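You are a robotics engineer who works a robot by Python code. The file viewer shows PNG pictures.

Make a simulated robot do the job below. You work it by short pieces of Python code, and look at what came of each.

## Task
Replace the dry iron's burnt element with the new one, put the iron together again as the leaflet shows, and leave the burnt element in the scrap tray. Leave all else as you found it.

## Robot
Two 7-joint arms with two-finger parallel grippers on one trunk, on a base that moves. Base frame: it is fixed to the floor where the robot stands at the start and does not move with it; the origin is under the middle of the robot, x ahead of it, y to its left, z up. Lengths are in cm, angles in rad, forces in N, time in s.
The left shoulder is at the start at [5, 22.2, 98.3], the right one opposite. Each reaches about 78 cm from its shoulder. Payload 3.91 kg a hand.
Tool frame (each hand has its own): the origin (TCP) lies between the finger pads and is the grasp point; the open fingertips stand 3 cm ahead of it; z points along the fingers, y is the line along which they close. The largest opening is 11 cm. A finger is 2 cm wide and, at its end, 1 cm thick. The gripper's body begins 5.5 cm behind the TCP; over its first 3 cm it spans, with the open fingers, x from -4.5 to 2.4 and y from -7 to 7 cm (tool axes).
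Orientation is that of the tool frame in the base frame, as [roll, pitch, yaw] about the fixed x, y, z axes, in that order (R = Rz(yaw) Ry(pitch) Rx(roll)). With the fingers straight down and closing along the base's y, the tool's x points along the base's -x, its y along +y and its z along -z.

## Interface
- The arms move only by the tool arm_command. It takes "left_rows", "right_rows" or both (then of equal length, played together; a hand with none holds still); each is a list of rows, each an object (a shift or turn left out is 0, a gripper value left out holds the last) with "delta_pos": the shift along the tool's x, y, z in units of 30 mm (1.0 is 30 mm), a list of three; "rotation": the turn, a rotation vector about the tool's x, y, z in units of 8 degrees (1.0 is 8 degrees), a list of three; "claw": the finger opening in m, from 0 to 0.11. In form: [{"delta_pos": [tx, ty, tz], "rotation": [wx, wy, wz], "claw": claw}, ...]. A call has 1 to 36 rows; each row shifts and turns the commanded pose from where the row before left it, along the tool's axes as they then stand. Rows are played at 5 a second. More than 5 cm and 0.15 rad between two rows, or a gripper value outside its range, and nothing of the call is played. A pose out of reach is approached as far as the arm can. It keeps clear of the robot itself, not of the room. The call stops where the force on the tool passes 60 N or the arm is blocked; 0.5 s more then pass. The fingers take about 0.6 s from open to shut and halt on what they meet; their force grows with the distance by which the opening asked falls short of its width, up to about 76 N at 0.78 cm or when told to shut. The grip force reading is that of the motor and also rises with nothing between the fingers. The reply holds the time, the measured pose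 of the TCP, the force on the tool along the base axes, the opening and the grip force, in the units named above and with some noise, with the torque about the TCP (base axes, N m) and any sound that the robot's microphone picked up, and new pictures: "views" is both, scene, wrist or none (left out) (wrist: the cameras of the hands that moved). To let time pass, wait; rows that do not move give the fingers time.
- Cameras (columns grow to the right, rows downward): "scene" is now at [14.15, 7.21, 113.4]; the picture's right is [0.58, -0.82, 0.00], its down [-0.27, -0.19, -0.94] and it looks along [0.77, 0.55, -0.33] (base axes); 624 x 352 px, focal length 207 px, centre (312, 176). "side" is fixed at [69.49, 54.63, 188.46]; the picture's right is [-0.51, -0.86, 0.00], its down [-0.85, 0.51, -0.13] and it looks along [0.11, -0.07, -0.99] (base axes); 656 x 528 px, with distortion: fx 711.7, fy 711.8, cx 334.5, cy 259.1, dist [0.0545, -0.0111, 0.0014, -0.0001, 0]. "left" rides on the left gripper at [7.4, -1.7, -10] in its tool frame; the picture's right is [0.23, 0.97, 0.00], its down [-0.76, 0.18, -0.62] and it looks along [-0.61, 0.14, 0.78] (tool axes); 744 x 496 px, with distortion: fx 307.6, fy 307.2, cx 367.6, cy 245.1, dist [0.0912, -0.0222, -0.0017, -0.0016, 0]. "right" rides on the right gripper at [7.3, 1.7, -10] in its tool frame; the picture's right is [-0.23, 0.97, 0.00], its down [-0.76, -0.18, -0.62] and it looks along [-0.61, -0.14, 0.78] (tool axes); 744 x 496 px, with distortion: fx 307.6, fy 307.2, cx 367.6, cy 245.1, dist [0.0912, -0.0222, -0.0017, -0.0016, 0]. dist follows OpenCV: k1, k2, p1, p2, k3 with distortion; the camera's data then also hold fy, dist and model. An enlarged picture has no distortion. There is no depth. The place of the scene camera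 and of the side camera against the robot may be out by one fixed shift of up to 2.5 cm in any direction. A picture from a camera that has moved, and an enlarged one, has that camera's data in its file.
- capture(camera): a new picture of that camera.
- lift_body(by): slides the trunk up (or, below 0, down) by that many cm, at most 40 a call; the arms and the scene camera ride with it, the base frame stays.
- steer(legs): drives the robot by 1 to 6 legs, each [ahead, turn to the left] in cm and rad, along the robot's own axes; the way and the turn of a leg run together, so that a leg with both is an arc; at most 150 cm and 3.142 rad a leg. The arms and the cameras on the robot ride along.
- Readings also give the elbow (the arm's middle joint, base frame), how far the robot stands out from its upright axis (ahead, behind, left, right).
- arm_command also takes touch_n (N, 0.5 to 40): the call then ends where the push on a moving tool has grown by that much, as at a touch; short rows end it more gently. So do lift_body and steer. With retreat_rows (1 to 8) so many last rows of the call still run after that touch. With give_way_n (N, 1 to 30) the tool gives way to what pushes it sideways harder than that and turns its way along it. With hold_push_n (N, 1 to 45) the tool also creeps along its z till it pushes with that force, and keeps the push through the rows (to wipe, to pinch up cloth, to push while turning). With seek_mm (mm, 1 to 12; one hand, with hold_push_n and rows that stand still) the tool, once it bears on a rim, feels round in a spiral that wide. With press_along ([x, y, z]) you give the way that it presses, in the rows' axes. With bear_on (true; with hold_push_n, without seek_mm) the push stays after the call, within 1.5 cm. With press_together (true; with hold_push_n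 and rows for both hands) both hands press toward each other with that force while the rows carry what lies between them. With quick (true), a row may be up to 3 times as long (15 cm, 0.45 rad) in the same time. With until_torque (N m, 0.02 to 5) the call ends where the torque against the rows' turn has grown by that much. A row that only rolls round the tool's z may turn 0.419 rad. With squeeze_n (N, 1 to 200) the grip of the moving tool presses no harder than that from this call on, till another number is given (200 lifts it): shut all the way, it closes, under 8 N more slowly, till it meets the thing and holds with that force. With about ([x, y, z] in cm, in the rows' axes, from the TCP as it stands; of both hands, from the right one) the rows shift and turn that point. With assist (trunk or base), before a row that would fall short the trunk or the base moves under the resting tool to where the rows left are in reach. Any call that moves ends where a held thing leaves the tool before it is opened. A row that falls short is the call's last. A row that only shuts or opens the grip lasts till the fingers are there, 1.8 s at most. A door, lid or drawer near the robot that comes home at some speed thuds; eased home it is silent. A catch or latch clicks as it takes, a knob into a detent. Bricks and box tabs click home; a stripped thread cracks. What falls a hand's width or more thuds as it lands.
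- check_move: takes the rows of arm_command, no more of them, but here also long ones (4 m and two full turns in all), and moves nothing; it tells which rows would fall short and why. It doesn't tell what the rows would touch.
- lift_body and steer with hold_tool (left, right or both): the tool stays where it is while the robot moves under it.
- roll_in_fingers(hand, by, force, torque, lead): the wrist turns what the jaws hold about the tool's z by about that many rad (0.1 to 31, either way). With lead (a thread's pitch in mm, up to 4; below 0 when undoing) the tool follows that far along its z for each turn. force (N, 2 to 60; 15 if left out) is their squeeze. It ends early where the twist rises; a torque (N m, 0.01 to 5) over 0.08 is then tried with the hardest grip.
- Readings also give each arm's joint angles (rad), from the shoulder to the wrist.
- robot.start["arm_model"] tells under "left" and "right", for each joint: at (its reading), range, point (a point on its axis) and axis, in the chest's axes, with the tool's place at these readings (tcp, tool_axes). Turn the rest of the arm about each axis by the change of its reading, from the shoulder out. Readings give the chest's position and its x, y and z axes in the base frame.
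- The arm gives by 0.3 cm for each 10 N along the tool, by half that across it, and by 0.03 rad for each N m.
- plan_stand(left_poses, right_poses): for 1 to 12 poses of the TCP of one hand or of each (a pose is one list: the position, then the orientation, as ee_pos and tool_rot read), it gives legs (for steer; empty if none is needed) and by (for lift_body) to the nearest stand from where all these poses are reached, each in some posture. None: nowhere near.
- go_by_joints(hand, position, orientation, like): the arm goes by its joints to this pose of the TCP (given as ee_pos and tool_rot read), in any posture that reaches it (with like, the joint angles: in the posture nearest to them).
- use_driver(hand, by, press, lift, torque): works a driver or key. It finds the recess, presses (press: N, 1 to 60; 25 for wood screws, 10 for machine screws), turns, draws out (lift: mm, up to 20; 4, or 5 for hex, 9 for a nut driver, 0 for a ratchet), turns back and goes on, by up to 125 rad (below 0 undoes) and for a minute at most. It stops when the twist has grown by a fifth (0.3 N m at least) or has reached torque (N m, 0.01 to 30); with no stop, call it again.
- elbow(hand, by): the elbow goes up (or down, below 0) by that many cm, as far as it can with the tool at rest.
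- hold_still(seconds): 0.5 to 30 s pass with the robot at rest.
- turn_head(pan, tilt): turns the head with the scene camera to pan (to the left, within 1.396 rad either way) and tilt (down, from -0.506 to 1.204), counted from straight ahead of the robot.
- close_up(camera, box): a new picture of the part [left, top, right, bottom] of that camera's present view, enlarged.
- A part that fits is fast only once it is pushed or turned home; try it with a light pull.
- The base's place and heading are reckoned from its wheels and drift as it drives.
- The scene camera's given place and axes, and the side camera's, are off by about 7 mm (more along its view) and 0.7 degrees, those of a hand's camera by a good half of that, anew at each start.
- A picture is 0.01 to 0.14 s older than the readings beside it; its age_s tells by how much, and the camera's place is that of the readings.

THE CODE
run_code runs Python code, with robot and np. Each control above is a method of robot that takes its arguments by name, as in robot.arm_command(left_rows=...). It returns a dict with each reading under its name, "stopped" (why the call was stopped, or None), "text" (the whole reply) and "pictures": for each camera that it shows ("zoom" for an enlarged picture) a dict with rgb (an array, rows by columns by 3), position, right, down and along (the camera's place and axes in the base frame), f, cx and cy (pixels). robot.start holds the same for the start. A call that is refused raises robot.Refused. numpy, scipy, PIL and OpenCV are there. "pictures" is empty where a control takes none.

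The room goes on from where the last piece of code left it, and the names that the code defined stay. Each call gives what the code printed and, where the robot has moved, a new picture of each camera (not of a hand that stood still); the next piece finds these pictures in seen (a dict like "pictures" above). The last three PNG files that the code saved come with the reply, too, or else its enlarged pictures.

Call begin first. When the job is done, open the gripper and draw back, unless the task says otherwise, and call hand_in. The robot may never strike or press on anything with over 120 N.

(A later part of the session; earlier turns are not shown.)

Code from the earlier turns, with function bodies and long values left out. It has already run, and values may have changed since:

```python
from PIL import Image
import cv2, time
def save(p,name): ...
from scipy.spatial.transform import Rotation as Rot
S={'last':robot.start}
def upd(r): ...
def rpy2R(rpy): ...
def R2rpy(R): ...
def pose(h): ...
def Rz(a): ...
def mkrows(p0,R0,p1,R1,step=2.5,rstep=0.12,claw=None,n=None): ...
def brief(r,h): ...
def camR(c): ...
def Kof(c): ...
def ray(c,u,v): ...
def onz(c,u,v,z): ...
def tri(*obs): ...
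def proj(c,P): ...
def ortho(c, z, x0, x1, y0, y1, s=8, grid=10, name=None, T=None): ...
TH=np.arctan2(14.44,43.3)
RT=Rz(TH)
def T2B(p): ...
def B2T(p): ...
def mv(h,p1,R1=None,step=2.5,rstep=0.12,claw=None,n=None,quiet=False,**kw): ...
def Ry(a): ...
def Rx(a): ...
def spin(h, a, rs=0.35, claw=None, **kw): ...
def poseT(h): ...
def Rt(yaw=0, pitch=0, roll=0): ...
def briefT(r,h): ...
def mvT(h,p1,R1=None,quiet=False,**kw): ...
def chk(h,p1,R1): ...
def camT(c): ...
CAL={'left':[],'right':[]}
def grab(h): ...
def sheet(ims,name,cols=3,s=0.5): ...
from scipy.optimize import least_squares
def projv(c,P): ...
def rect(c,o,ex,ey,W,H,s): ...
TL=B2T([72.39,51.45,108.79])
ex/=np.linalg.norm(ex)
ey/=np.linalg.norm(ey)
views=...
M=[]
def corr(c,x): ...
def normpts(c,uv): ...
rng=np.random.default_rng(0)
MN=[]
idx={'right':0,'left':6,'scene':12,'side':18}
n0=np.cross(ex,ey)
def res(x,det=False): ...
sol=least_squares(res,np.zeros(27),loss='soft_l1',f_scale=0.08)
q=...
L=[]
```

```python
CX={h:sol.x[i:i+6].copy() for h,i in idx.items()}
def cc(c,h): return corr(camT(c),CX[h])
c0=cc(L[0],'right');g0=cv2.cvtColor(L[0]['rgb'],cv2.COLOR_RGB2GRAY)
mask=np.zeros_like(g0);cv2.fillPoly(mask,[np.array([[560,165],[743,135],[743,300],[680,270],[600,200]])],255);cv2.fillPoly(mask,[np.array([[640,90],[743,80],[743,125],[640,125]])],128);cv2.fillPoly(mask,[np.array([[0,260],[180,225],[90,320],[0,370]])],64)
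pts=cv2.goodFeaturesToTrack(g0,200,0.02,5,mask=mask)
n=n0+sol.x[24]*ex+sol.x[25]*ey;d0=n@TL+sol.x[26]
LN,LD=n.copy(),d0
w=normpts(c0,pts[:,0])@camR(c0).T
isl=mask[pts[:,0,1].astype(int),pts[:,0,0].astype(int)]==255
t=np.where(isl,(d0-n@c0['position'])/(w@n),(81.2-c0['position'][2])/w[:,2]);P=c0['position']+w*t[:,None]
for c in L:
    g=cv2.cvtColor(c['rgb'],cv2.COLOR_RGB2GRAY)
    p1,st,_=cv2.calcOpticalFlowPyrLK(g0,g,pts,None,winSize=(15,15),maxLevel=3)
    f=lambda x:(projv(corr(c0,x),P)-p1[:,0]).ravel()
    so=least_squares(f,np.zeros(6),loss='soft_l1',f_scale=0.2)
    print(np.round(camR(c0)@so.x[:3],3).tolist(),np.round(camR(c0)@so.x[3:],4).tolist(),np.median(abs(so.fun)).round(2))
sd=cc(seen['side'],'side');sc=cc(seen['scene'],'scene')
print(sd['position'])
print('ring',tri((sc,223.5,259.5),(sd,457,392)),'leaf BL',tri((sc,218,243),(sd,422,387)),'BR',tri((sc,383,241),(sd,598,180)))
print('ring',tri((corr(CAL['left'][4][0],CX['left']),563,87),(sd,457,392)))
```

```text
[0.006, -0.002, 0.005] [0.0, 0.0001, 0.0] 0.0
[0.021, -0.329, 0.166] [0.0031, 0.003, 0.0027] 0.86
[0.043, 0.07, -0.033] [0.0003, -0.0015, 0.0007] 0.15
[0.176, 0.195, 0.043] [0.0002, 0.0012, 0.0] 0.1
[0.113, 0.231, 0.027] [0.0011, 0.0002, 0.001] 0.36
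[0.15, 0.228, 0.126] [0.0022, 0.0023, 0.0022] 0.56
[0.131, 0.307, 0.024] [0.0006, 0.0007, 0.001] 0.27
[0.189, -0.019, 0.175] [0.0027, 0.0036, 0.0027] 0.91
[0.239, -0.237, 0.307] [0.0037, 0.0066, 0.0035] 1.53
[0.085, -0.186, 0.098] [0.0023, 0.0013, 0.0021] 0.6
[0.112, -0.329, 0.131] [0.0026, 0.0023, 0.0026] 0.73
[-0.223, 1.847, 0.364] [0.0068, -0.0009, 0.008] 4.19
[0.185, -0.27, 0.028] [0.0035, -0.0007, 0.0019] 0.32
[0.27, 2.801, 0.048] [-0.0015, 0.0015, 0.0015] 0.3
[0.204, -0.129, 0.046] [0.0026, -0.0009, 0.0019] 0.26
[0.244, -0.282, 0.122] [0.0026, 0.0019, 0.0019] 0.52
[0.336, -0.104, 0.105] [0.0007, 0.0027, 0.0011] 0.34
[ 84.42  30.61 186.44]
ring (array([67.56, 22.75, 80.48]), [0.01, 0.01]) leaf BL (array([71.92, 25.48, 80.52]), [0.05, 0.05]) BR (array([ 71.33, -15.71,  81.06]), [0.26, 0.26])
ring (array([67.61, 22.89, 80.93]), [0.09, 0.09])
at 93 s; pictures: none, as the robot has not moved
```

```python
print([c['age_s'] for c in L]);print([round(float(c['rgb'].mean()),1) for c in L])
def nrm(im):
    g=cv2.cvtColor(im,cv2.COLOR_RGB2GRAY).astype(np.float32);g=np.log(g+10);g=cv2.GaussianBlur(g,(0,0),0.8)-cv2.GaussianBlur(g,(0,0),5)
    return np.clip(128+g*250,0,255).astype(np.uint8)
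g0=nrm(L[0]['rgb'])
for c in L:
    p1,st,_=cv2.calcOpticalFlowPyrLK(g0,nrm(c['rgb']),pts,None,winSize=(15,15),maxLevel=3)
    f=lambda x:(projv(corr(c0,x),P)-p1[:,0]).ravel()
    so=least_squares(f,np.zeros(6),loss='soft_l1',f_scale=0.2)
    print(np.round(camR(c0)@so.x[:3],3).tolist(),np.round(camR(c0)@so.x[3:],4).tolist(),np.median(abs(so.fun)).round(2))
sheet([L[0]['rgb'],L[1]['rgb'],L[8]['rgb'],np.clip(128+3*(L[1]['rgb'].astype(int)-L[0]['rgb']),0,255).astype(np.uint8)],'a.png',cols=2,s=0.7)
```

```text
[0.031, 0.03, 0.029, 0.027, 0.026, 0.024, 0.023, 0.021, 0.053, 0.051, 0.05, 0.031, 0.029, 0.027, 0.025, 0.024, 0.04]
[108.1, 91.5, 103.7, 105.0, 97.7, 94.3, 99.5, 91.9, 89.5, 94.1, 92.8, 91.0, 98.7, 101.5, 99.5, 95.1, 98.0]
[0.006, -0.002, 0.005] [0.0, 0.0001, 0.0] 0.0
[-0.003, -0.008, 0.001] [0.0001, -0.0001, 0.0] 0.01
[0.107, 0.094, 0.009] [-0.0, -0.0001, 0.0005] 0.06
[0.18, 0.206, 0.048] [0.0001, 0.0013, -0.0002] 0.06
[0.057, 0.301, -0.029] [0.0004, -0.0016, 0.0001] 0.07
[0.086, 0.426, -0.013] [0.0003, -0.0009, 0.0004] 0.04
[0.098, 0.342, -0.005] [0.0002, -0.0004, 0.0005] 0.04
[0.069, 0.238, -0.028] [0.0002, -0.0011, 0.0002] 0.07
[0.094, 0.165, -0.006] [-0.0, -0.0002, -0.0001] 0.05
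[0.149, 0.076, 0.024] [-0.0003, 0.001, 0.0001] 0.05
[0.162, -0.027, 0.031] [-0.0003, 0.0014, 0.0003] 0.05
[2.007, 1.969, -0.881] [-0.0149, 0.0265, -0.001] 6.81
[0.199, -0.175, 0.017] [0.0026, -0.0008, 0.0009] 0.08
[1.78, 1.702, -0.89] [-0.0125, 0.0232, 0.0025] 6.59
[0.187, -0.067, 0.023] [0.0021, -0.0015, 0.0011] 0.08
[0.251, -0.053, 0.033] [0.0004, 0.0005, -0.0001] 0.05
[0.32, -0.002, 0.06] [-0.0003, 0.0017, 0.0001] 0.06
at 93 s; pictures: a.png
```

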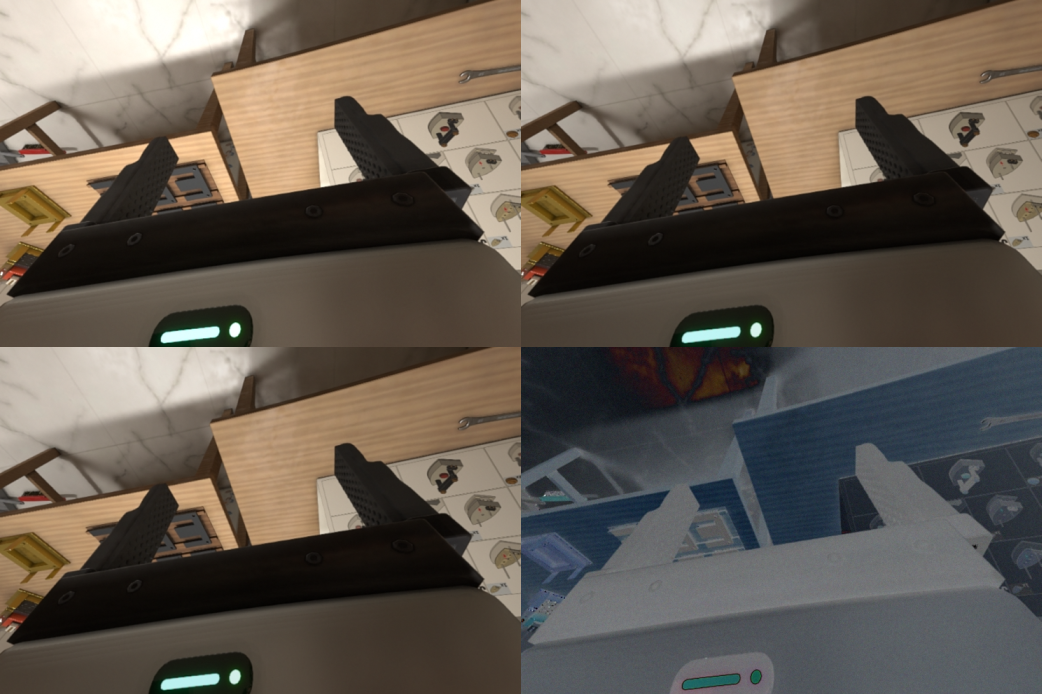

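```python
AM=robot.start['arm_model']
def fk(h,q,chest=None):
    m=AM[h];R=np.eye(3);t=np.zeros(3);pts=[]
    for i in range(7):
        pt=np.array(m['point'][i]);ax=np.array(m['axis'][i]);ax=ax/np.linalg.norm(ax)
        pts.append(R@pt+t)
        Ri=Rot.from_rotvec(ax*(q[i]-m['at'][i])).as_matrix()
        t=R@(pt-Ri@pt)+t;R=R@Ri
    p=R@np.array(m['tcp'])+t;Rt_=R@np.array(m['tool_axes']).T
    cp,cR=chest if chest is not None else chestT()
    return cp+cR@p,cR@Rt_,np.array(pts)@cR.T+cp
def chestT():
    r=S['last'];return B2T(r['chest position']),RT.T@np.array(r['chest axes']).T
def ik(h,p,R,q0,chest=None,elb=None):
    rg=np.array(AM[h]['range'])
    def f(q):
        pp,RR,pts=fk(h,q,chest)
        e=[pp-p,Rot.from_matrix(R.T@RR).as_rotvec()*20,(q-q0)*0.02]
        if elb is not None: e.append((pts[3]-elb)*0.02)
        return np.concatenate(e)
    so=least_squares(f,np.clip(q0,rg[:,0]+0.02,rg[:,1]-0.02),bounds=(rg[:,0]+0.01,rg[:,1]-0.01))
    return so.x,np.linalg.norm(so.fun[:6])
for h in ['left','right']:
    q=np.array(S['last'][h+'_joint angles']);print(q,fk(h,q)[0],poseT(h)[0],fk(h,q)[2][3])
p,R=poseT('left');sols=[]
for i in range(25):
    q0=rng.uniform(*np.array(AM['left']['range']).T)
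    q,e=ik('left',p,R,q0,elb=np.array([35,50,120]))
    if e<0.1 and not any(np.abs(q-s_).max()<0.3 for s_ in sols): sols.append(q);print(q,fk('left',q)[2][3])
lc=corr(CAL['left'][2][0],CX['left']);save(lc,'a.png')
```

```text
[-0.26  1.91  0.93  2.33  2.27 -1.77  1.03] [ 51.74  27.94 117.1 ] [ 51.68  27.98 116.96] [ 36.04  51.23 129.14]
[ 2.08  1.36 -1.42  2.38 -1.01  1.92 -2.01] [ 52.2  -26.07 114.36] [ 52.35 -26.16 114.28] [ 39.25 -49.41 122.57]
[ 2.16  1.29 -1.42  2.33 -0.92  1.94 -1.96] [ 40.18  51.8  124.23]
[ 2.17  1.29 -1.43  2.33  2.22 -1.94  1.18] [ 40.1   51.8  124.32]
[-0.9   1.85  1.64  2.33 -0.91  1.93 -1.97] [ 39.76  51.81 124.7 ]
[-0.88  1.85  1.61  2.33  2.23 -1.92  1.16] [ 39.62  51.82 124.86]
at 93 s; pictures: a.png
```

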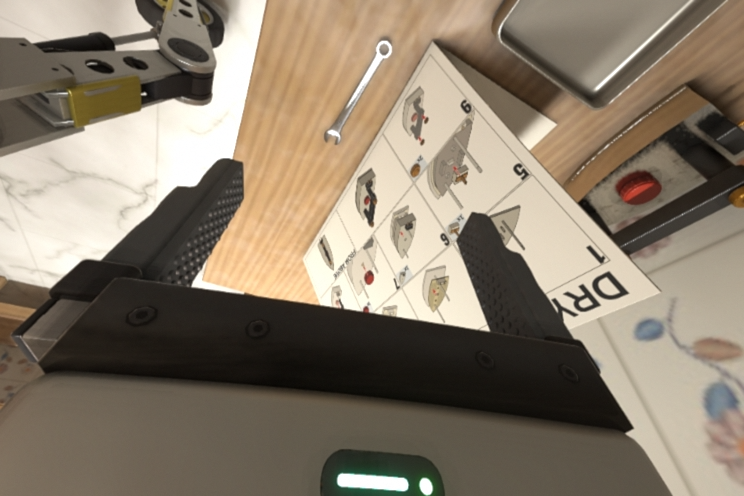

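```python
print('rear cap',tri((lc,738,197),(sd,220,265)))
print('cover corner',tri((lc,686,85),(sd,241,315)))
print('leaf TL',tri((lc,661,293),(sd,347,314)))
zc=tri((lc,738,197),(sd,220,265))[0][2]
print(onz(sd,220,265,zc),onz(sd,281,198,zc))
for n_,uv in dict(wallcorner=(48,392),wall2=(398,5),wall3=(190,527),edge1=(458,527),edge2=(655,283),side1=(570,0),side2=(655,65)).items():
    print(n_,onz(sd,*uv,80.7))
for hd in [-0.6,-0.8]:
  for cz in [118.3,123]:
    ch=(np.array([33,4,cz]),Rz(hd))
    for tp in [[103.5,25,92],[103.5,25,105],[98,25,122]]:
        q,e=ik('left',np.array(tp),Rt(-90),np.array([2.16,1.0,-1.42,1.0,2.22,-1.5,1.18]),ch,elb=np.array([75,25,140]))
        print(hd,cz,tp,q,round(e,2),fk('left',q,ch)[2][3],fk('left',q,ch)[2][5])
```

```text
rear cap (array([103.95,  30.79,  92.03]), [0.35, 0.35])
cover corner (array([99.03, 34.72, 80.38]), [0.06, 0.06])
leaf TL (array([ 86.41,  25.91, 106.74]), [0.1, 0.1])
[103.97  31.14  92.03] [103.76  18.96  92.03]
wallcorner [112.89  61.05  80.7 ]
wall2 [112.28 -17.68  80.7 ]
wall3 [84.7  61.72 80.7 ]
edge1 [55.83 37.25 80.7 ]
edge2 [55.43 -8.53 80.7 ]
side1 [ 92.25 -35.52  80.7 ]
side2 [ 75.78 -35.48  80.7 ]
-0.6 118.3 [103.5, 25, 92] [ 1.87  1.01 -2.56  0.89  2.2  -1.15 -1.31] 0.0 [ 77.24  30.38 121.73] [103.5   24.99 111.  ]
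-0.6 118.3 [103.5, 25, 105] [ 2.19  1.02 -2.56  0.91  2.09 -1.44 -1.27] 0.01 [ 75.56  31.75 126.66] [103.51  24.99 124.  ]
-0.6 118.3 [98, 25, 122] [ 2.62  0.97 -2.56  0.97  2.01 -1.83 -1.19] 0.01 [ 71.69  33.52 132.75] [ 98.01  24.99 141.  ]
-0.6 123 [103.5, 25, 92] [ 1.72  0.96 -2.56  0.81  2.31 -1.06 -1.36] 0.01 [ 77.99  28.83 123.98] [103.49  24.99 111.  ]
-0.6 123 [103.5, 25, 105] [ 2.1   1.03 -2.56  0.93  2.1  -1.34 -1.27] 0.0 [ 76.03  31.77 129.71] [103.51  24.99 124.  ]
-0.6 123 [98, 25, 122] [ 2.61  1.07 -2.56  1.11  1.96 -1.75 -1.13] 0.01 [ 71.73  35.45 135.23] [ 98.01  24.99 141.  ]
-0.8 118.3 [103.5, 25, 92] [ 2.15  1.44 -2.56  1.07  1.84 -1.25 -1.22] 0.01 [ 77.06  32.66 119.65] [103.52  24.99 111.  ]
-0.8 118.3 [103.5, 25, 105] [ 2.61  1.46 -2.56  1.09  1.64 -1.66 -1.19] 0.02 [ 76.14  33.73 121.33] [103.52  24.98 124.  ]
-0.8 118.3 [98, 25, 122] [-0.13  2.49 -0.61  1.12  2.71 -1.51 -1.51] 0.0 [ 69.15  25.82 140.92] [ 98.01  24.99 141.  ]
-0.8 123 [103.5, 25, 92] [ 1.91  1.36 -2.56  1.    2.02 -1.08 -1.28] 0.0 [ 78.3   30.71 123.86] [103.51  24.99 111.  ]
-0.8 123 [103.5, 25, 105] [ 2.48  1.49 -2.56  1.11  1.66 -1.54 -1.19] 0.01 [ 76.09  33.95 124.85] [103.52  24.99 124.  ]
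-0.8 123 [98, 25, 122] [-0.07  2.41 -0.59  1.25  2.6  -1.4  -1.43] 0.0 [ 69.48  27.97 144.29] [ 98.01  24.99 141.  ]
at 93 s; pictures: none, as the robot has not moved
```

```python
r=upd(robot.steer(legs=[[6.3,0],[0,-0.6]]));briefT(r,'left')
print(chestT()[0],r['robot x, y, heading'][2]-TH)
def gj(h,p,R,like):
    r=upd(robot.go_by_joints(hand=h,position=list(map(float,T2B(p))),orientation=list(map(float,R2rpy(RT@R))),like=list(map(float,like))))
    briefT(r,h);print(r[h+'_joint angles']);return r
for w in [[2.22,-1.5,1.18],[-0.92,1.9,-1.96]]:
  for tp in [[64,22,116],[103.9,25,90]]:
    q,e=ik('left',np.array(tp),Rt(-90),np.array([2.16,1.0,-2,1.5]+w),elb=np.array([65,35,135]))
    print(tp,q,e,fk('left',q)[2][3])
```

```text
l p [ 68.77  10.01 117.09] yaw -33.3 z [-0.004, -0.004, -1.0] F [ 0.3 -0.1  0.3] T [-0.   -0.01 -0.02] w 11.02 g 0.0 el [ 68.  38. 129.] stop None t 96.0
[ 33.61   1.44 118.35] -0.5738891161250058
[64, 22, 116] [ 2.96  1.5  -2.05  2.5   2.44 -2.    0.19] 6.215919319010997 [ 67.5   41.15 121.97]
[103.9, 25, 90] [ 1.79  0.99 -2.56  0.82  2.26 -1.12 -1.39] 0.014692768608280261 [ 77.61  28.27 120.52]
[64, 22, 116] [ 2.96  1.5  -2.05  2.5  -0.7   2.   -2.95] 6.214028785241118 [ 67.5   41.15 121.97]
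[103.9, 25, 90] [ 1.87  1.21 -2.56  1.57 -2.24  0.75 -2.99] 14.54890088841784 [ 74.57  34.06 120.1 ]
at 96 s; pictures: scene, right, left, side
```

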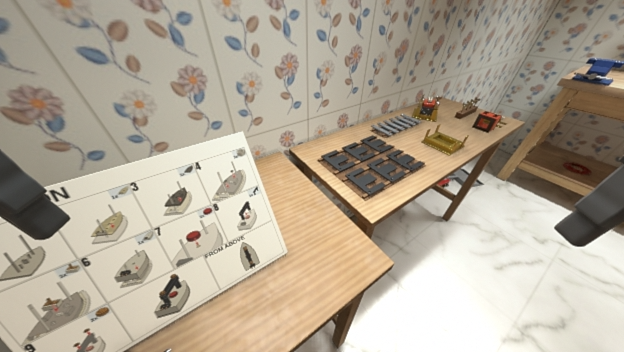

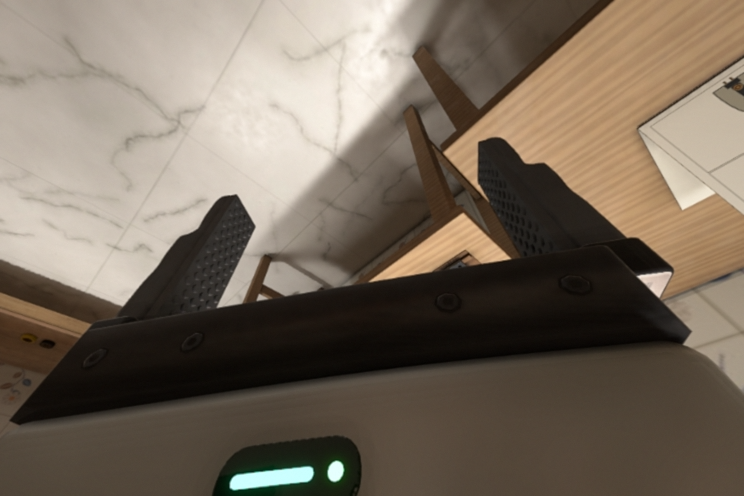

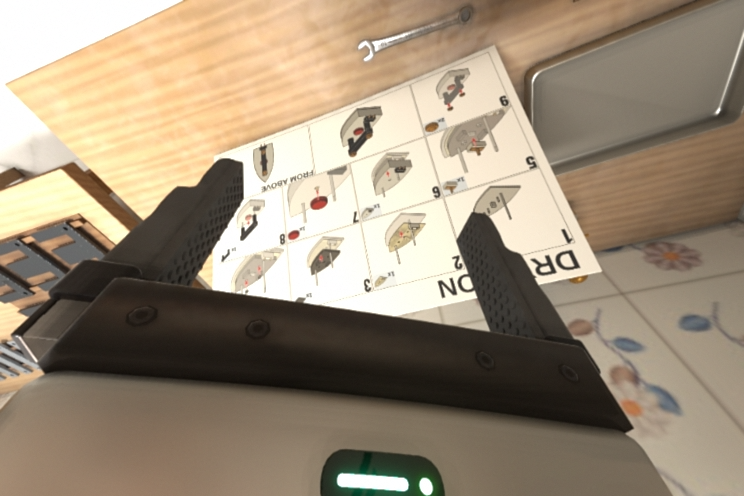

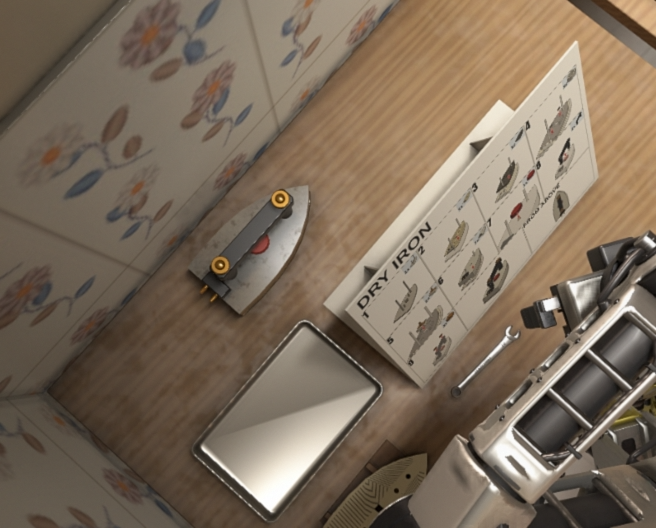

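```python
r=mvT('left',[80,22,120],Rt(-90))
qa=np.array(r['left_joint angles']);print(qa)
q,e=ik('left',np.array([80,22,120]),Rt(-90),np.array([2.6,1.2,-2,1.5,2.22,-1.5,-1]),elb=np.array([65,40,128]));print(q,e)
for t in np.linspace(0,1,9):
    p,R,pts=fk('left',qa+(q-qa)*t);print(p,R[:,2],pts[3])
print(chk('left',[103.9,25,116],Rt(-90)))
```

```text
l p [ 80.01  22.09 119.75] yaw -89.9 z [-0.003, 0.005, -1.0] F [-0.7 -0.4  0.1] T [ 0.    0.01 -0.03] w 11.02 g 0.0 el [ 64.  42. 126.] stop None t 98.3
[ 0.49  1.82  0.08  1.93  2.02 -2.02 -0.59]
[ 2.96  1.38 -2.4   1.88  1.96 -2.   -0.5 ] 4.729379664254554
[ 80.05  22.13 119.85] [-0.    0.01 -1.  ] [ 64.31  42.35 125.76]
[ 80.19  22.93 118.24] [-0.04 -0.07 -1.  ] [ 64.03  43.12 123.28]
[ 80.47  22.52 116.77] [-0.07 -0.13 -0.99] [ 64.57  43.16 121.1 ]
[ 80.83  21.25 115.77] [-0.1  -0.17 -0.98] [ 65.7   42.62 119.62]
[ 81.2   19.59 115.41] [-0.11 -0.18 -0.98] [ 67.08  41.74 119.1 ]
[ 81.53  18.06 115.67] [-0.11 -0.16 -0.98] [ 68.33  40.8  119.59]
[ 81.83  17.1  116.46] [-0.08 -0.13 -0.99] [ 69.1   40.06 120.93]
[ 82.1   17.03 117.6 ] [-0.04 -0.07 -1.  ] [ 69.1   39.75 122.82]
[ 82.32  18.04 118.93] [ 0.   -0.02 -1.  ] [ 68.2   39.98 124.83]
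every row is in reach
at 98 s; pictures: scene, left, side
```

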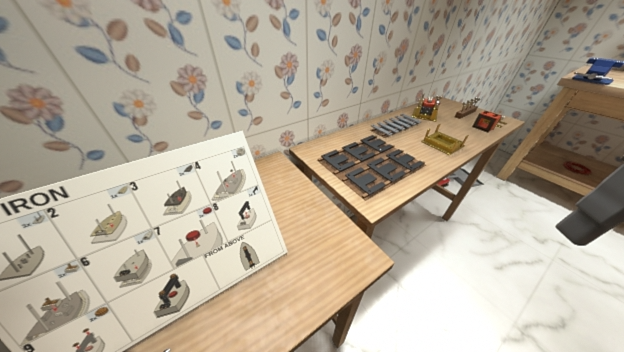

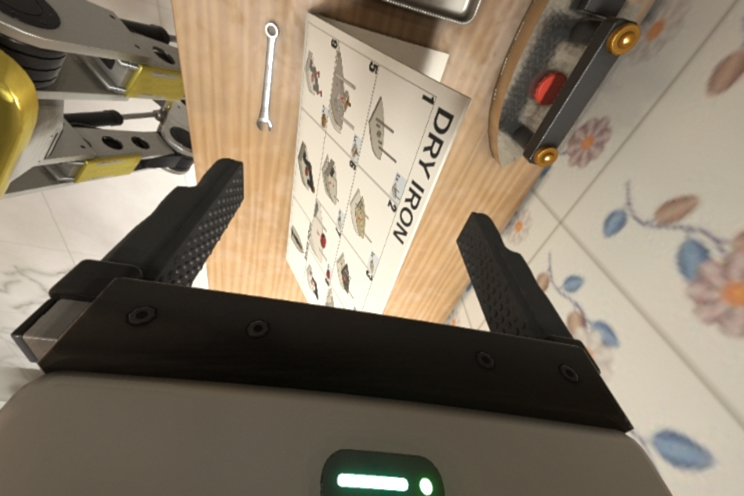

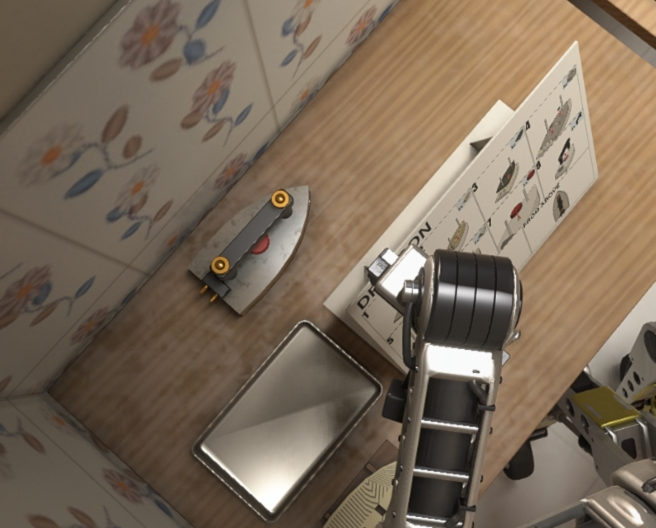

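```python
A1=cc(seen['left'],'left')
r=mvT('left',[97,24,117],Rt(-90),views='wrist');A2=cc(r['pictures']['left'],'left')
qa=np.array(r['left_joint angles']);print(qa)
q,e=ik('left',np.array([97,24,117]),Rt(-90),np.array([2.6,1.2,-2.3,1.2,2.0,-1.8,-1]),elb=np.array([72,36,128]));print(q,e)
for t in np.linspace(0,1,7):
    p,R,pts=fk('left',qa+(q-qa)*t);print(p,R[:,2],pts[3])
print(chk('left',[103.9,25,90],Rt(-90)))
```

```text
l p [ 96.8   23.92 117.24] yaw -90.0 z [0.004, -0.003, -1.0] F [-0.  -0.1 -0.9] T [-0.03 -0.05 -0.01] w 11.02 g 0.0 el [ 70.  34. 133.] stop None t 100.1
[-0.36  2.14  0.28  1.2   2.11 -1.64 -1.16]
[ 2.53  1.19 -2.32  1.2   1.81 -1.84 -1.08] 0.0002093305487069974
[ 96.84  23.93 117.31] [ 0. -0. -1.] [ 69.89  33.91 133.11]
[ 93.9   34.75 115.65] [ 0.01 -0.11 -0.99] [ 65.46  39.95 130.05]
[ 91.72  37.84 109.53] [-0.05 -0.25 -0.97] [ 64.1   42.85 124.47]
[ 92.02  34.17 104.48] [-0.14 -0.35 -0.93] [ 65.98  42.43 119.75]
[ 93.91  27.93 104.02] [-0.2  -0.32 -0.93] [ 69.54  39.83 118.59]
[ 96.    23.57 108.57] [-0.15 -0.19 -0.97] [ 72.23  36.89 121.75]
[ 97.  24. 117.] [ 0.  0. -1.] [ 71.74  35.36 127.86]
left hand would fall short: row 12 (row 12: joint 1 at its end (1 is at the shoulder); short by 2.1 cm and 0.0 rad; another posture of the arm reaches the last pose; with assist the robot looks for a place from which the rows are in reach)
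at 100 s; pictures: scene, left, side
```

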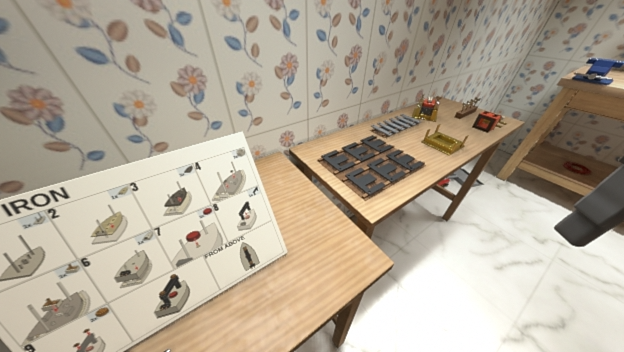

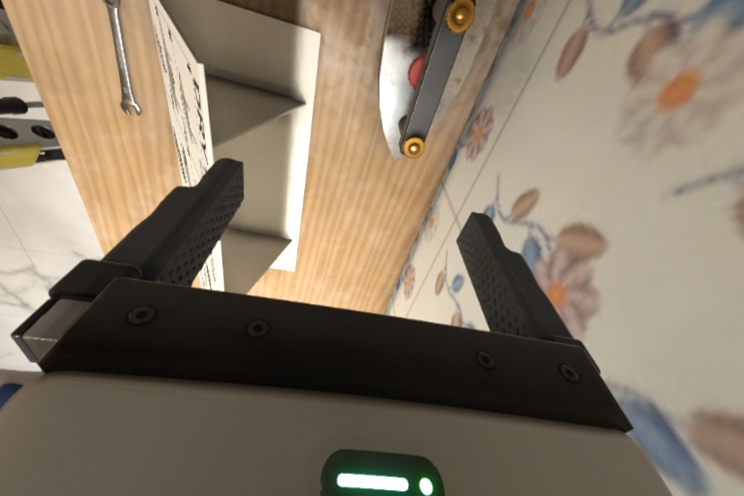

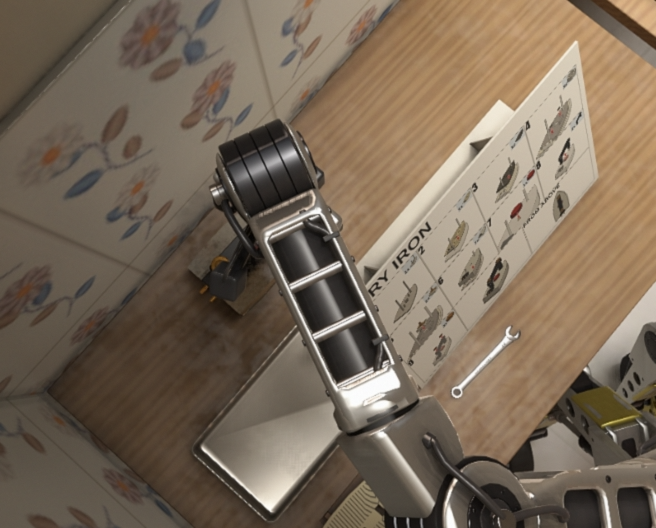

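```python
c1=tri((A1,624,40),(A2,459,16));c2=tri((A1,545,157),(A2,413,148));print(c1,c2)
print('ring',onz(A1,271,31,81.0),onz(sd,457,392,81.0),'leafTL',onz(A1,470,98,106.7))
def leafclear(pts):
    a,b=pts[3],pts[5];s_=np.linspace(0,1,40)[:,None];P=a+(b-a)*s_
    dv=np.maximum(P[:,1]-26,0);return np.sqrt((P[:,0]-86.4)**2+dv**2+(P[:,2]-106.7)**2).min()
cp,cR=chestT()
for cz in [118.3,115,112,109]:
  for el in [[77,28,130],[77,38,112]]:
    ch=(np.array([cp[0],cp[1],cz]),cR)
    q,e=ik('left',np.array([103.9,25,90]),Rt(-90),np.array([-0.9,2,0.5,.8,2.1,-1.2,-1.3]),ch,elb=np.array(el))
    pts=fk('left',q,ch)[2];print(cz,q,round(e,2),pts[3],round(leafclear(pts),1))
```

```text
(array([103.89,  31.32,  92.67]), [0.05, 0.05]) (array([103.88,  19.24,  92.24]), [0.0, 0.0])
ring [67.73 22.82 81.  ] [67.64 22.8  81.  ] leafTL [ 86.89  25.85 106.7 ]
118.3 [-1.14  2.31  0.    0.96  2.75 -0.91 -1.53] 1.16 [ 78.03  25.11 124.86] 10.9
118.3 [-1.14  2.31  0.01  0.96  2.74 -0.91 -1.53] 1.16 [ 78.01  25.21 124.83] 10.9
115 [-1.13  2.31  0.05  0.87  2.72 -1.05 -1.53] 0.01 [ 77.98  25.12 121.74] 9.8
115 [-1.14  2.25  0.2   0.88  2.54 -1.08 -1.47] 0.05 [ 77.67  26.62 121.09] 9.4
112 [-1.04  2.34 -0.03  0.9   2.75 -1.09 -1.55] 0.01 [ 77.5   24.89 120.71] 9.2
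112 [-1.14  2.11  0.56  0.9   2.17 -1.24 -1.34] 0.01 [ 76.61  29.72 117.2 ] 7.4
109 [-0.97  2.37 -0.1   0.9   2.79 -1.14 -1.56] 0.01 [ 76.97  24.62 119.43] 8.5
109 [-1.14  2.06  0.76  0.9   2.   -1.37 -1.3 ] 0.01 [ 76.07  30.9  113.97] 5.9
at 100 s; pictures: none, as the robot has not moved
```

```python
print('wall',tri((A1,590,143),(A2,481,131)),tri((A1,734,291),(A2,555,296)))
print('knob',tri((A1,551,88),(lc,638,186)))
r=upd(robot.lift_body(by=-4));briefT(r,'left')
r=mvT('left',[103.6,25.5,112],Rt(-90),claw=0.07)
print(chk('left',[103.9,25.5,90],Rt(-90)))
r=mvT('left',[103.8,25.5,99],Rt(-90),touch_n=6,views='wrist');A3=cc(r['pictures']['left'],'left')
print(leafclear(fk('left',np.array(r['left_joint angles']))[2]),r['left_joint angles'])
```

```text
wall (array([114.18,  20.41,  84.06]), [0.23, 0.23]) (array([114.64,  16.46, 110.07]), [0.19, 0.19])
knob (array([104.73,  25.26,  83.61]), [0.13, 0.13])
l p [ 96.86  23.76 113.4 ] yaw -90.0 z [0.006, -0.003, -1.0] F [-0.6  0.2  0.6] T [ 0.02 -0.02 -0.02] w 11.02 g 0.1 el [ 70.  34. 130.] stop None t 101.1
l p [103.6   25.62 111.73] yaw -89.9 z [-0.007, -0.001, -1.0] F [-0.2 -0.  -1.1] T [ 0.01 -0.03  0.03] w 6.99 g 0.1 el [ 75.  27. 127.] stop None t 102.2
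every row is in reach
l p [103.7   25.4   99.12] yaw -90.5 z [0.003, -0.004, -1.0] F [0.2 0.  0. ] T [-0.01  0.    0.06] w 6.99 g 0.1 el [ 75.  30. 123.] stop None t 107.7
14.21333409825081 [-0.932, 2.142, 0.421, 0.897, 2.21, -1.356, -1.368]
at 108 s; pictures: scene, right, left, side
```

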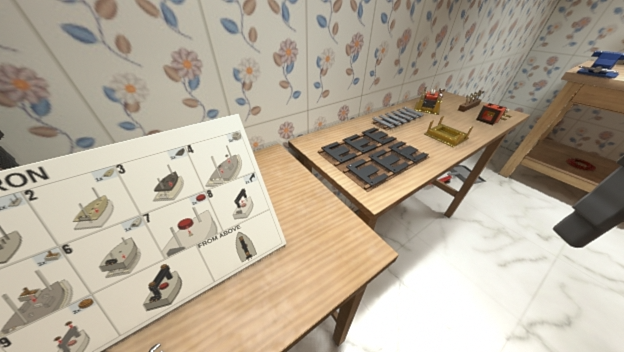

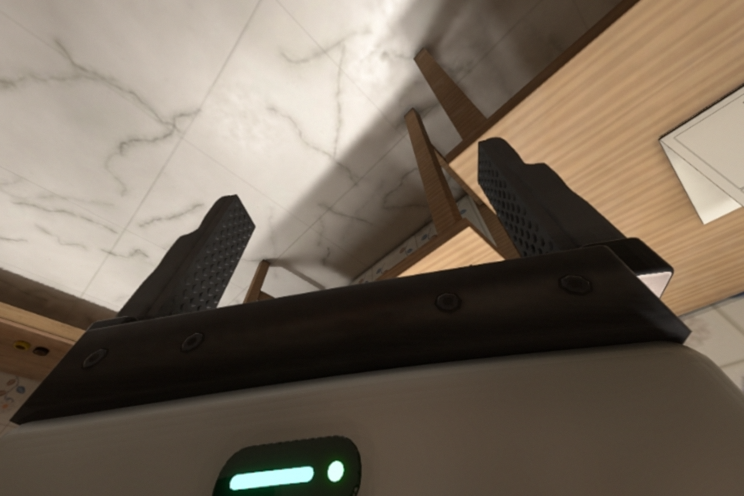

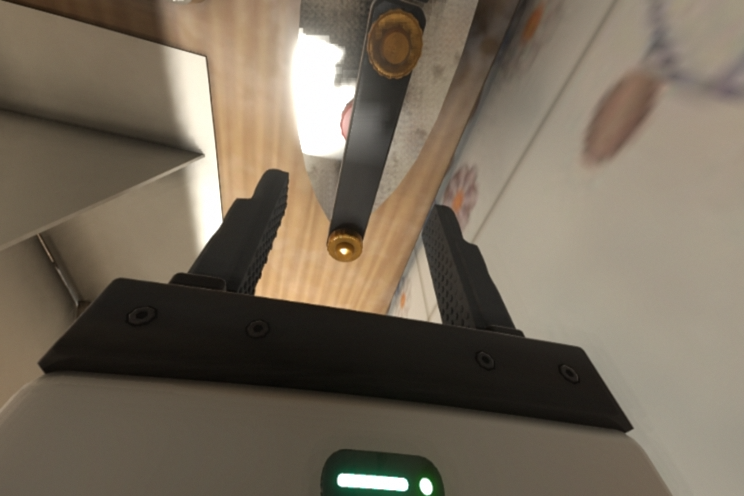

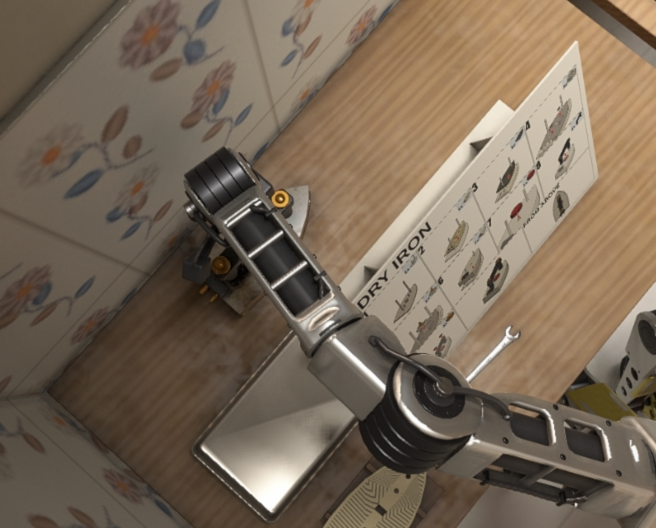

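```python
print(tri((A1,624,40),(A2,459,16),(A3,394,44)),tri((A1,545,157),(A2,413,148),(A3,345,245)))
def crop(c,box,s=4):
    l,t,r_,b=box;return cv2.resize(c['rgb'][t:b,l:r_],None,fx=s,fy=s,interpolation=cv2.INTER_CUBIC)
im=crop(A1,(480,0,680,180),5)
def mark(im,c,P,box=(0,0),s=1,col=(0,255,0),line=False,r=3):
    uv=(projv(c,P)-np.array(box[:2])+0.5)*s-0.5
    if line: cv2.polylines(im,[np.round(uv*16).astype(np.int32)],False,col,1,cv2.LINE_AA,4)
    else:
        for u,v in uv: cv2.circle(im,(int(round(u*16)),int(round(v*16))),r*16,col,1,cv2.LINE_AA,4)
for z in [92,91,90,89,88]:
    mark(im,A1,[[102.7,v,z] for v in np.linspace(22,28,5)],(480,0),5,line=True)
for z in [87,86,85,84]:
    mark(im,A1,[[103.9,25.3,z]],(480,0),5,col=(0,255,255))
Image.fromarray(im).save('a.png')
```

```text
(array([104.12,  31.38,  92.23]), [0.12, 0.12, 0.13]) (array([104.03,  19.16,  91.94]), [0.04, 0.08, 0.05])
at 108 s; pictures: a.png
```

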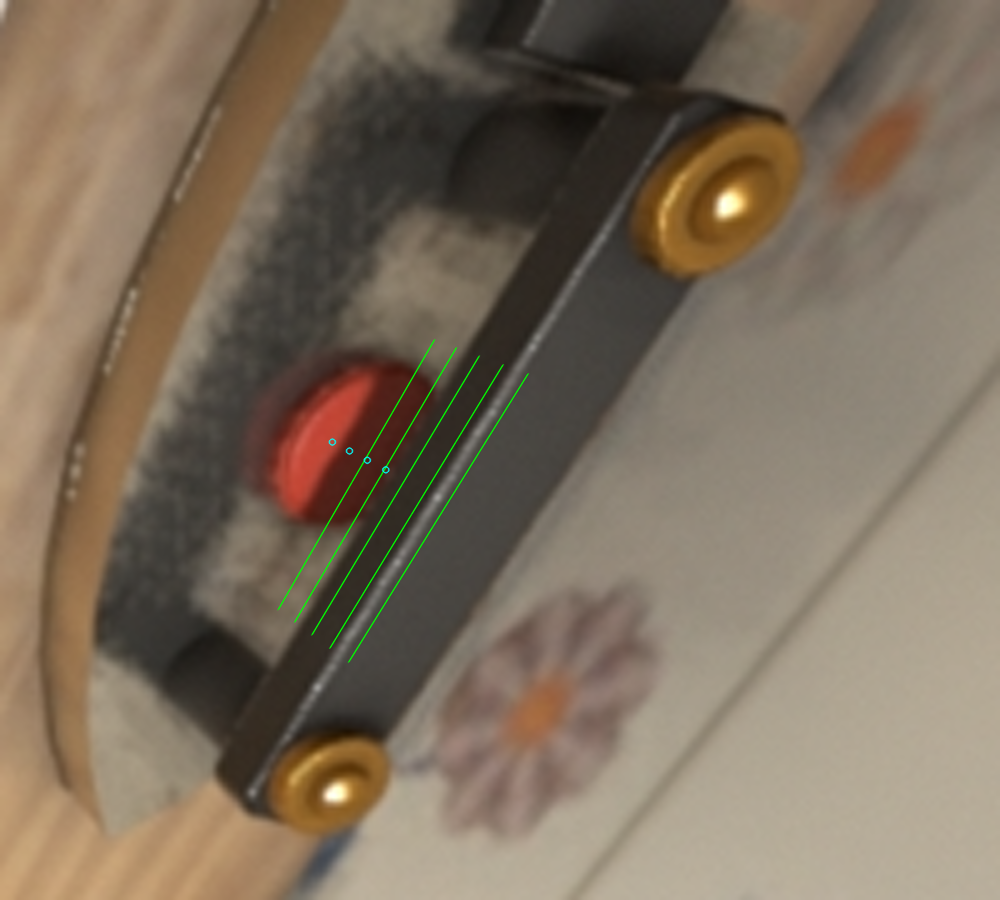

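```python
def grip(h,w,n=2,**kw):
    r=upd(robot.arm_command(**{h+'_rows':[{'claw':w}]*n},**kw));briefT(r,h);return r
def rel(h,d,step=2.5,quiet=False,n=None,claw=None,extra=0,**kw):
    p,R=poseT(h);d=np.array(d,float)
    if n is None: n=max(1,int(np.ceil(np.linalg.norm(d)/step)))
    row={'delta_pos':list(map(float,R.T@d/n/3))}
    if claw is not None: row['claw']=claw
    r=upd(robot.arm_command(**{h+'_rows':[row]*n+[{}]*extra},**kw))
    if not quiet: briefT(r,h)
    return r
r=mvT('left',[104.05,25.5,90.7],Rt(-90),touch_n=6)
print(leafclear(fk('left',np.array(r['left_joint angles']))[2]))
if not r['stopped']:
    r=grip('left',0.035);r=grip('left',0.0,squeeze_n=20);r=grip('left',0.0,squeeze_n=200)
    IRON_PICK=poseT('left')
    r=rel('left',[0,0,2],step=0.5,extra=3)
```

```text
l p [104.    25.64  90.61] yaw -89.6 z [0.003, 0.002, -1.0] F [-0.5 -0.3  0.8] T [ 0.    0.01 -0.02] w 6.99 g 0.1 el [ 77.  29. 119.] stop None t 111.4
8.701434758325306
l p [104.01  25.65  90.61] yaw -89.6 z [0.003, 0.002, -1.0] F [-0.5 -0.3  0.9] T [-0.02  0.03  0.  ] w 3.46 g 0.1 el [ 77.  29. 119.] stop None t 112.2
l p [103.87  25.57  90.56] yaw -90.0 z [-0.002, 0.005, -1.0] F [-3.3  0.6  1.3] T [-0.16  0.11 -0.1 ] w 2.55 g 19.0 el [ 77.  29. 120.] stop None t 113.6
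l p [103.87  25.57  90.56] yaw -90.0 z [-0.002, 0.005, -1.0] F [-4.8 -1.   0.7] T [ 0.03 -0.11 -0.01] w 2.53 g 74.2 el [ 77.  29. 120.] stop None t 114.1
l p [104.12  25.67  92.64] yaw -89.8 z [-0.003, -0.0, -1.0] F [  0.3   0.4 -25.2] T [-0.19  0.    0.04] w 2.52 g 73.4 el [ 77.  29. 120.] stop None t 116.7
at 117 s; pictures: scene, left, side
```

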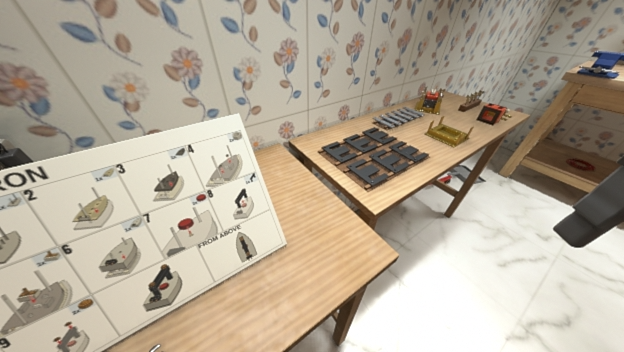

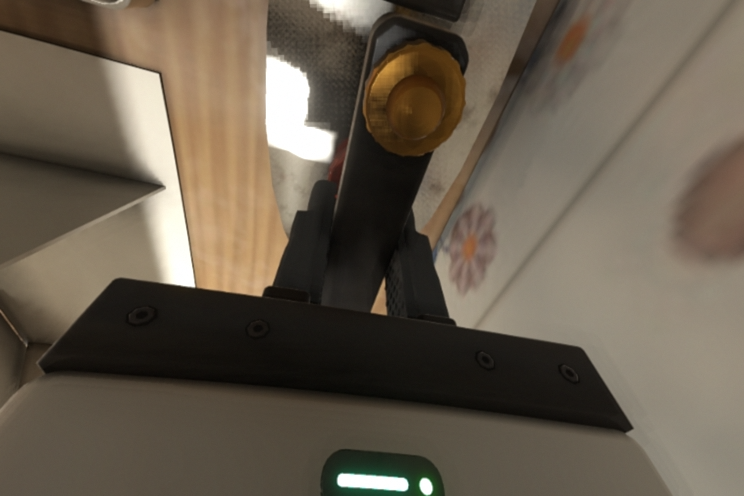

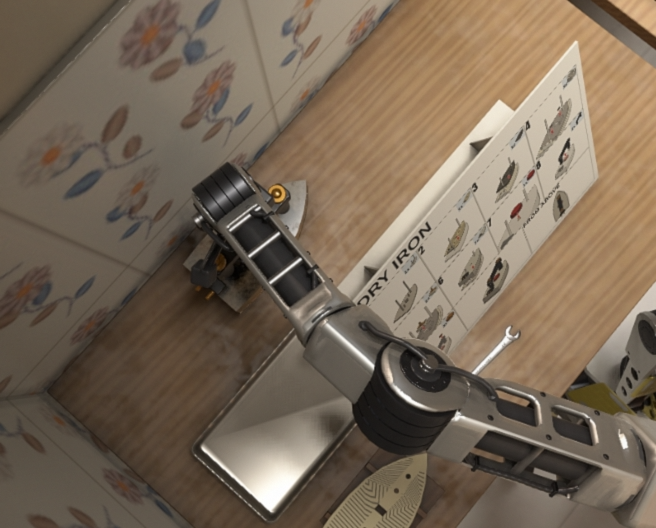

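```python
r=mvT('left',[101,25.5,100],Rt(-90),step=1.2)
r=upd(robot.lift_body(by=8));briefT(r,'left')
print(chk('left',[99,25.5,120],Rt(-90)))
r=mvT('left',[99,25.5,120],Rt(-90),step=1.5)
print(r['left_joint angles'],r['chest position'])
print(chk('left',[74,12,120],Rt(-90)))
r=upd(robot.turn_head(pan=0.7,tilt=0.5))
```

```text
l p [101.1   25.38 100.  ] yaw -89.8 z [-0.004, 0.004, -1.0] F [  0.    0.7 -25.5] T [-0.26  0.01 -0.04] w 2.52 g 73.1 el [ 73.  33. 124.] stop None t 118.5
l p [100.96  25.54 107.99] yaw -89.8 z [-0.003, 0.002, -1.0] F [  0.5   0.3 -25.7] T [-0.26 -0.02 -0.01] w 2.52 g 73.7 el [ 73.  33. 133.] stop None t 120.0
every row is in reach
l p [ 99.22  25.27 119.87] yaw -90.3 z [0.002, 0.002, -1.0] F [ -0.7   0.2 -25.6] T [-0.27  0.03 -0.02] w 2.52 g 73.8 el [ 71.  33. 136.] stop None t 122.8
[-0.459, 2.143, 0.314, 1.086, 2.112, -1.627, -1.243] [31.7, 12.12, 122.39]
every row is in reach
at 124 s; pictures: scene, right, left, side
```

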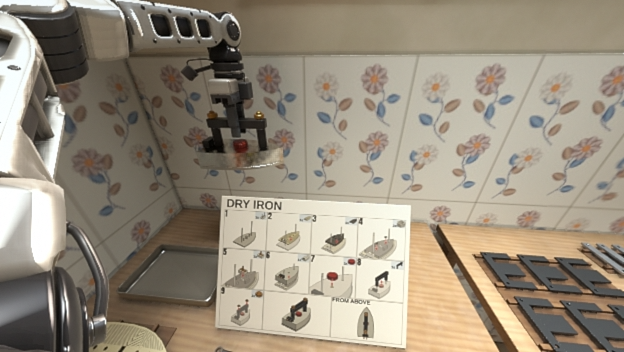

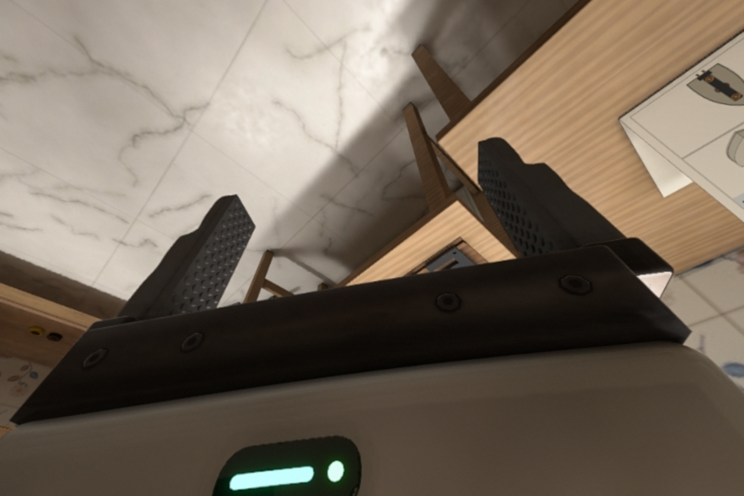

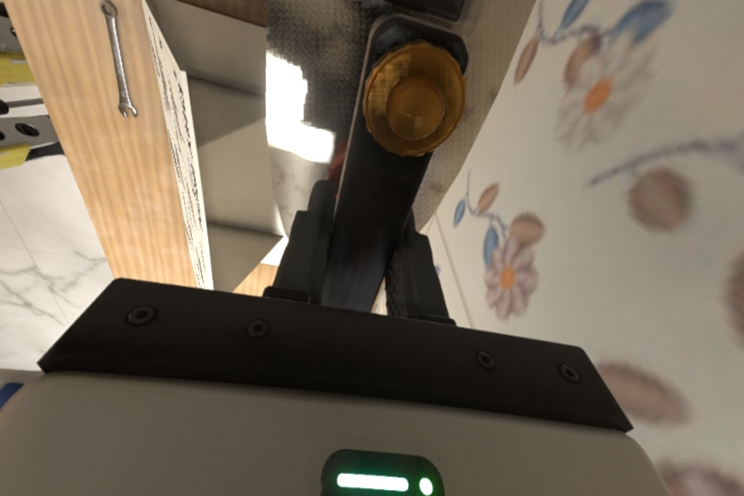

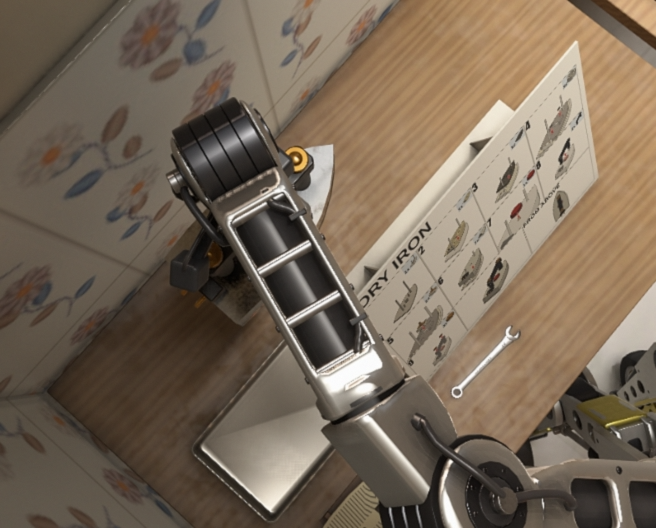

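```python
r=mvT('left',[76,10,120],Rt(-90),step=1.5)
r=mvT('left',[72,2,116],Rt(-100),step=1.5)
r=upd(robot.steer(legs=[[0,0.574],[-7,0]]));briefT(r,'left')
print(chestT()[0],r['robot x, y, heading'][2]-TH,r['left_joint angles'],r['stands out'])
cp,cR=chestT()
for cz in [118,112,106,100]:
    ch=(np.array([cp[0],cp[1],cz]),cR)
    q,e=ik('left',np.array([63.3,-2.5,90.6]),Rt(-90),np.array(r['left_joint angles']),ch)
    print(cz,q,round(e,2),fk('left',q,ch)[2][3])
r=upd(robot.turn_head(pan=0.0,tilt=0.8))
```

```text
l p [ 75.76  10.26 119.85] yaw -90.2 z [0.005, 0.004, -1.0] F [  0.5  -0.2 -25.1] T [-0.23  0.01 -0.03] w 2.52 g 73.8 el [ 64.  37. 140.] stop None t 129.5
l p [ 72.09   2.1  115.97] yaw -100.0 z [0.0, -0.001, -1.0] F [  0.3   0.9 -24.9] T [-0.23  0.09  0.02] w 2.52 g 73.6 el [ 68.  30. 142.] stop None t 131.6
l p [ 58.71  22.75 115.95] yaw -67.4 z [-0.0, -0.003, -1.0] F [  0.9   0.3 -24.5] T [-0.21 -0.09 -0.01] w 2.52 g 73.4 el [ 40.  44. 142.] stop None t 144.3
[ 26.79   1.56 122.11] -0.008889116125005814 [-0.332, 2.332, 0.637, 2.225, 2.253, -1.285, -0.239] [37.9, 29.3, 50.2, 57.0]
118 [-1.14  2.56  0.94  2.19  1.62 -0.72 -0.07] 13.23 [ 56.    38.63 127.53]
112 [-1.14  2.56  1.1   2.16  1.73 -0.87 -0.09] 11.17 [ 55.97  38.49 121.82]
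106 [-1.14  2.56  1.27  2.12  1.82 -1.03 -0.1 ] 9.85 [ 55.9   38.39 116.13]
100 [-1.14  2.56  1.43  2.07  1.91 -1.19 -0.11] 9.28 [ 55.8   38.33 110.44]
at 146 s; pictures: scene, right, left, side
```

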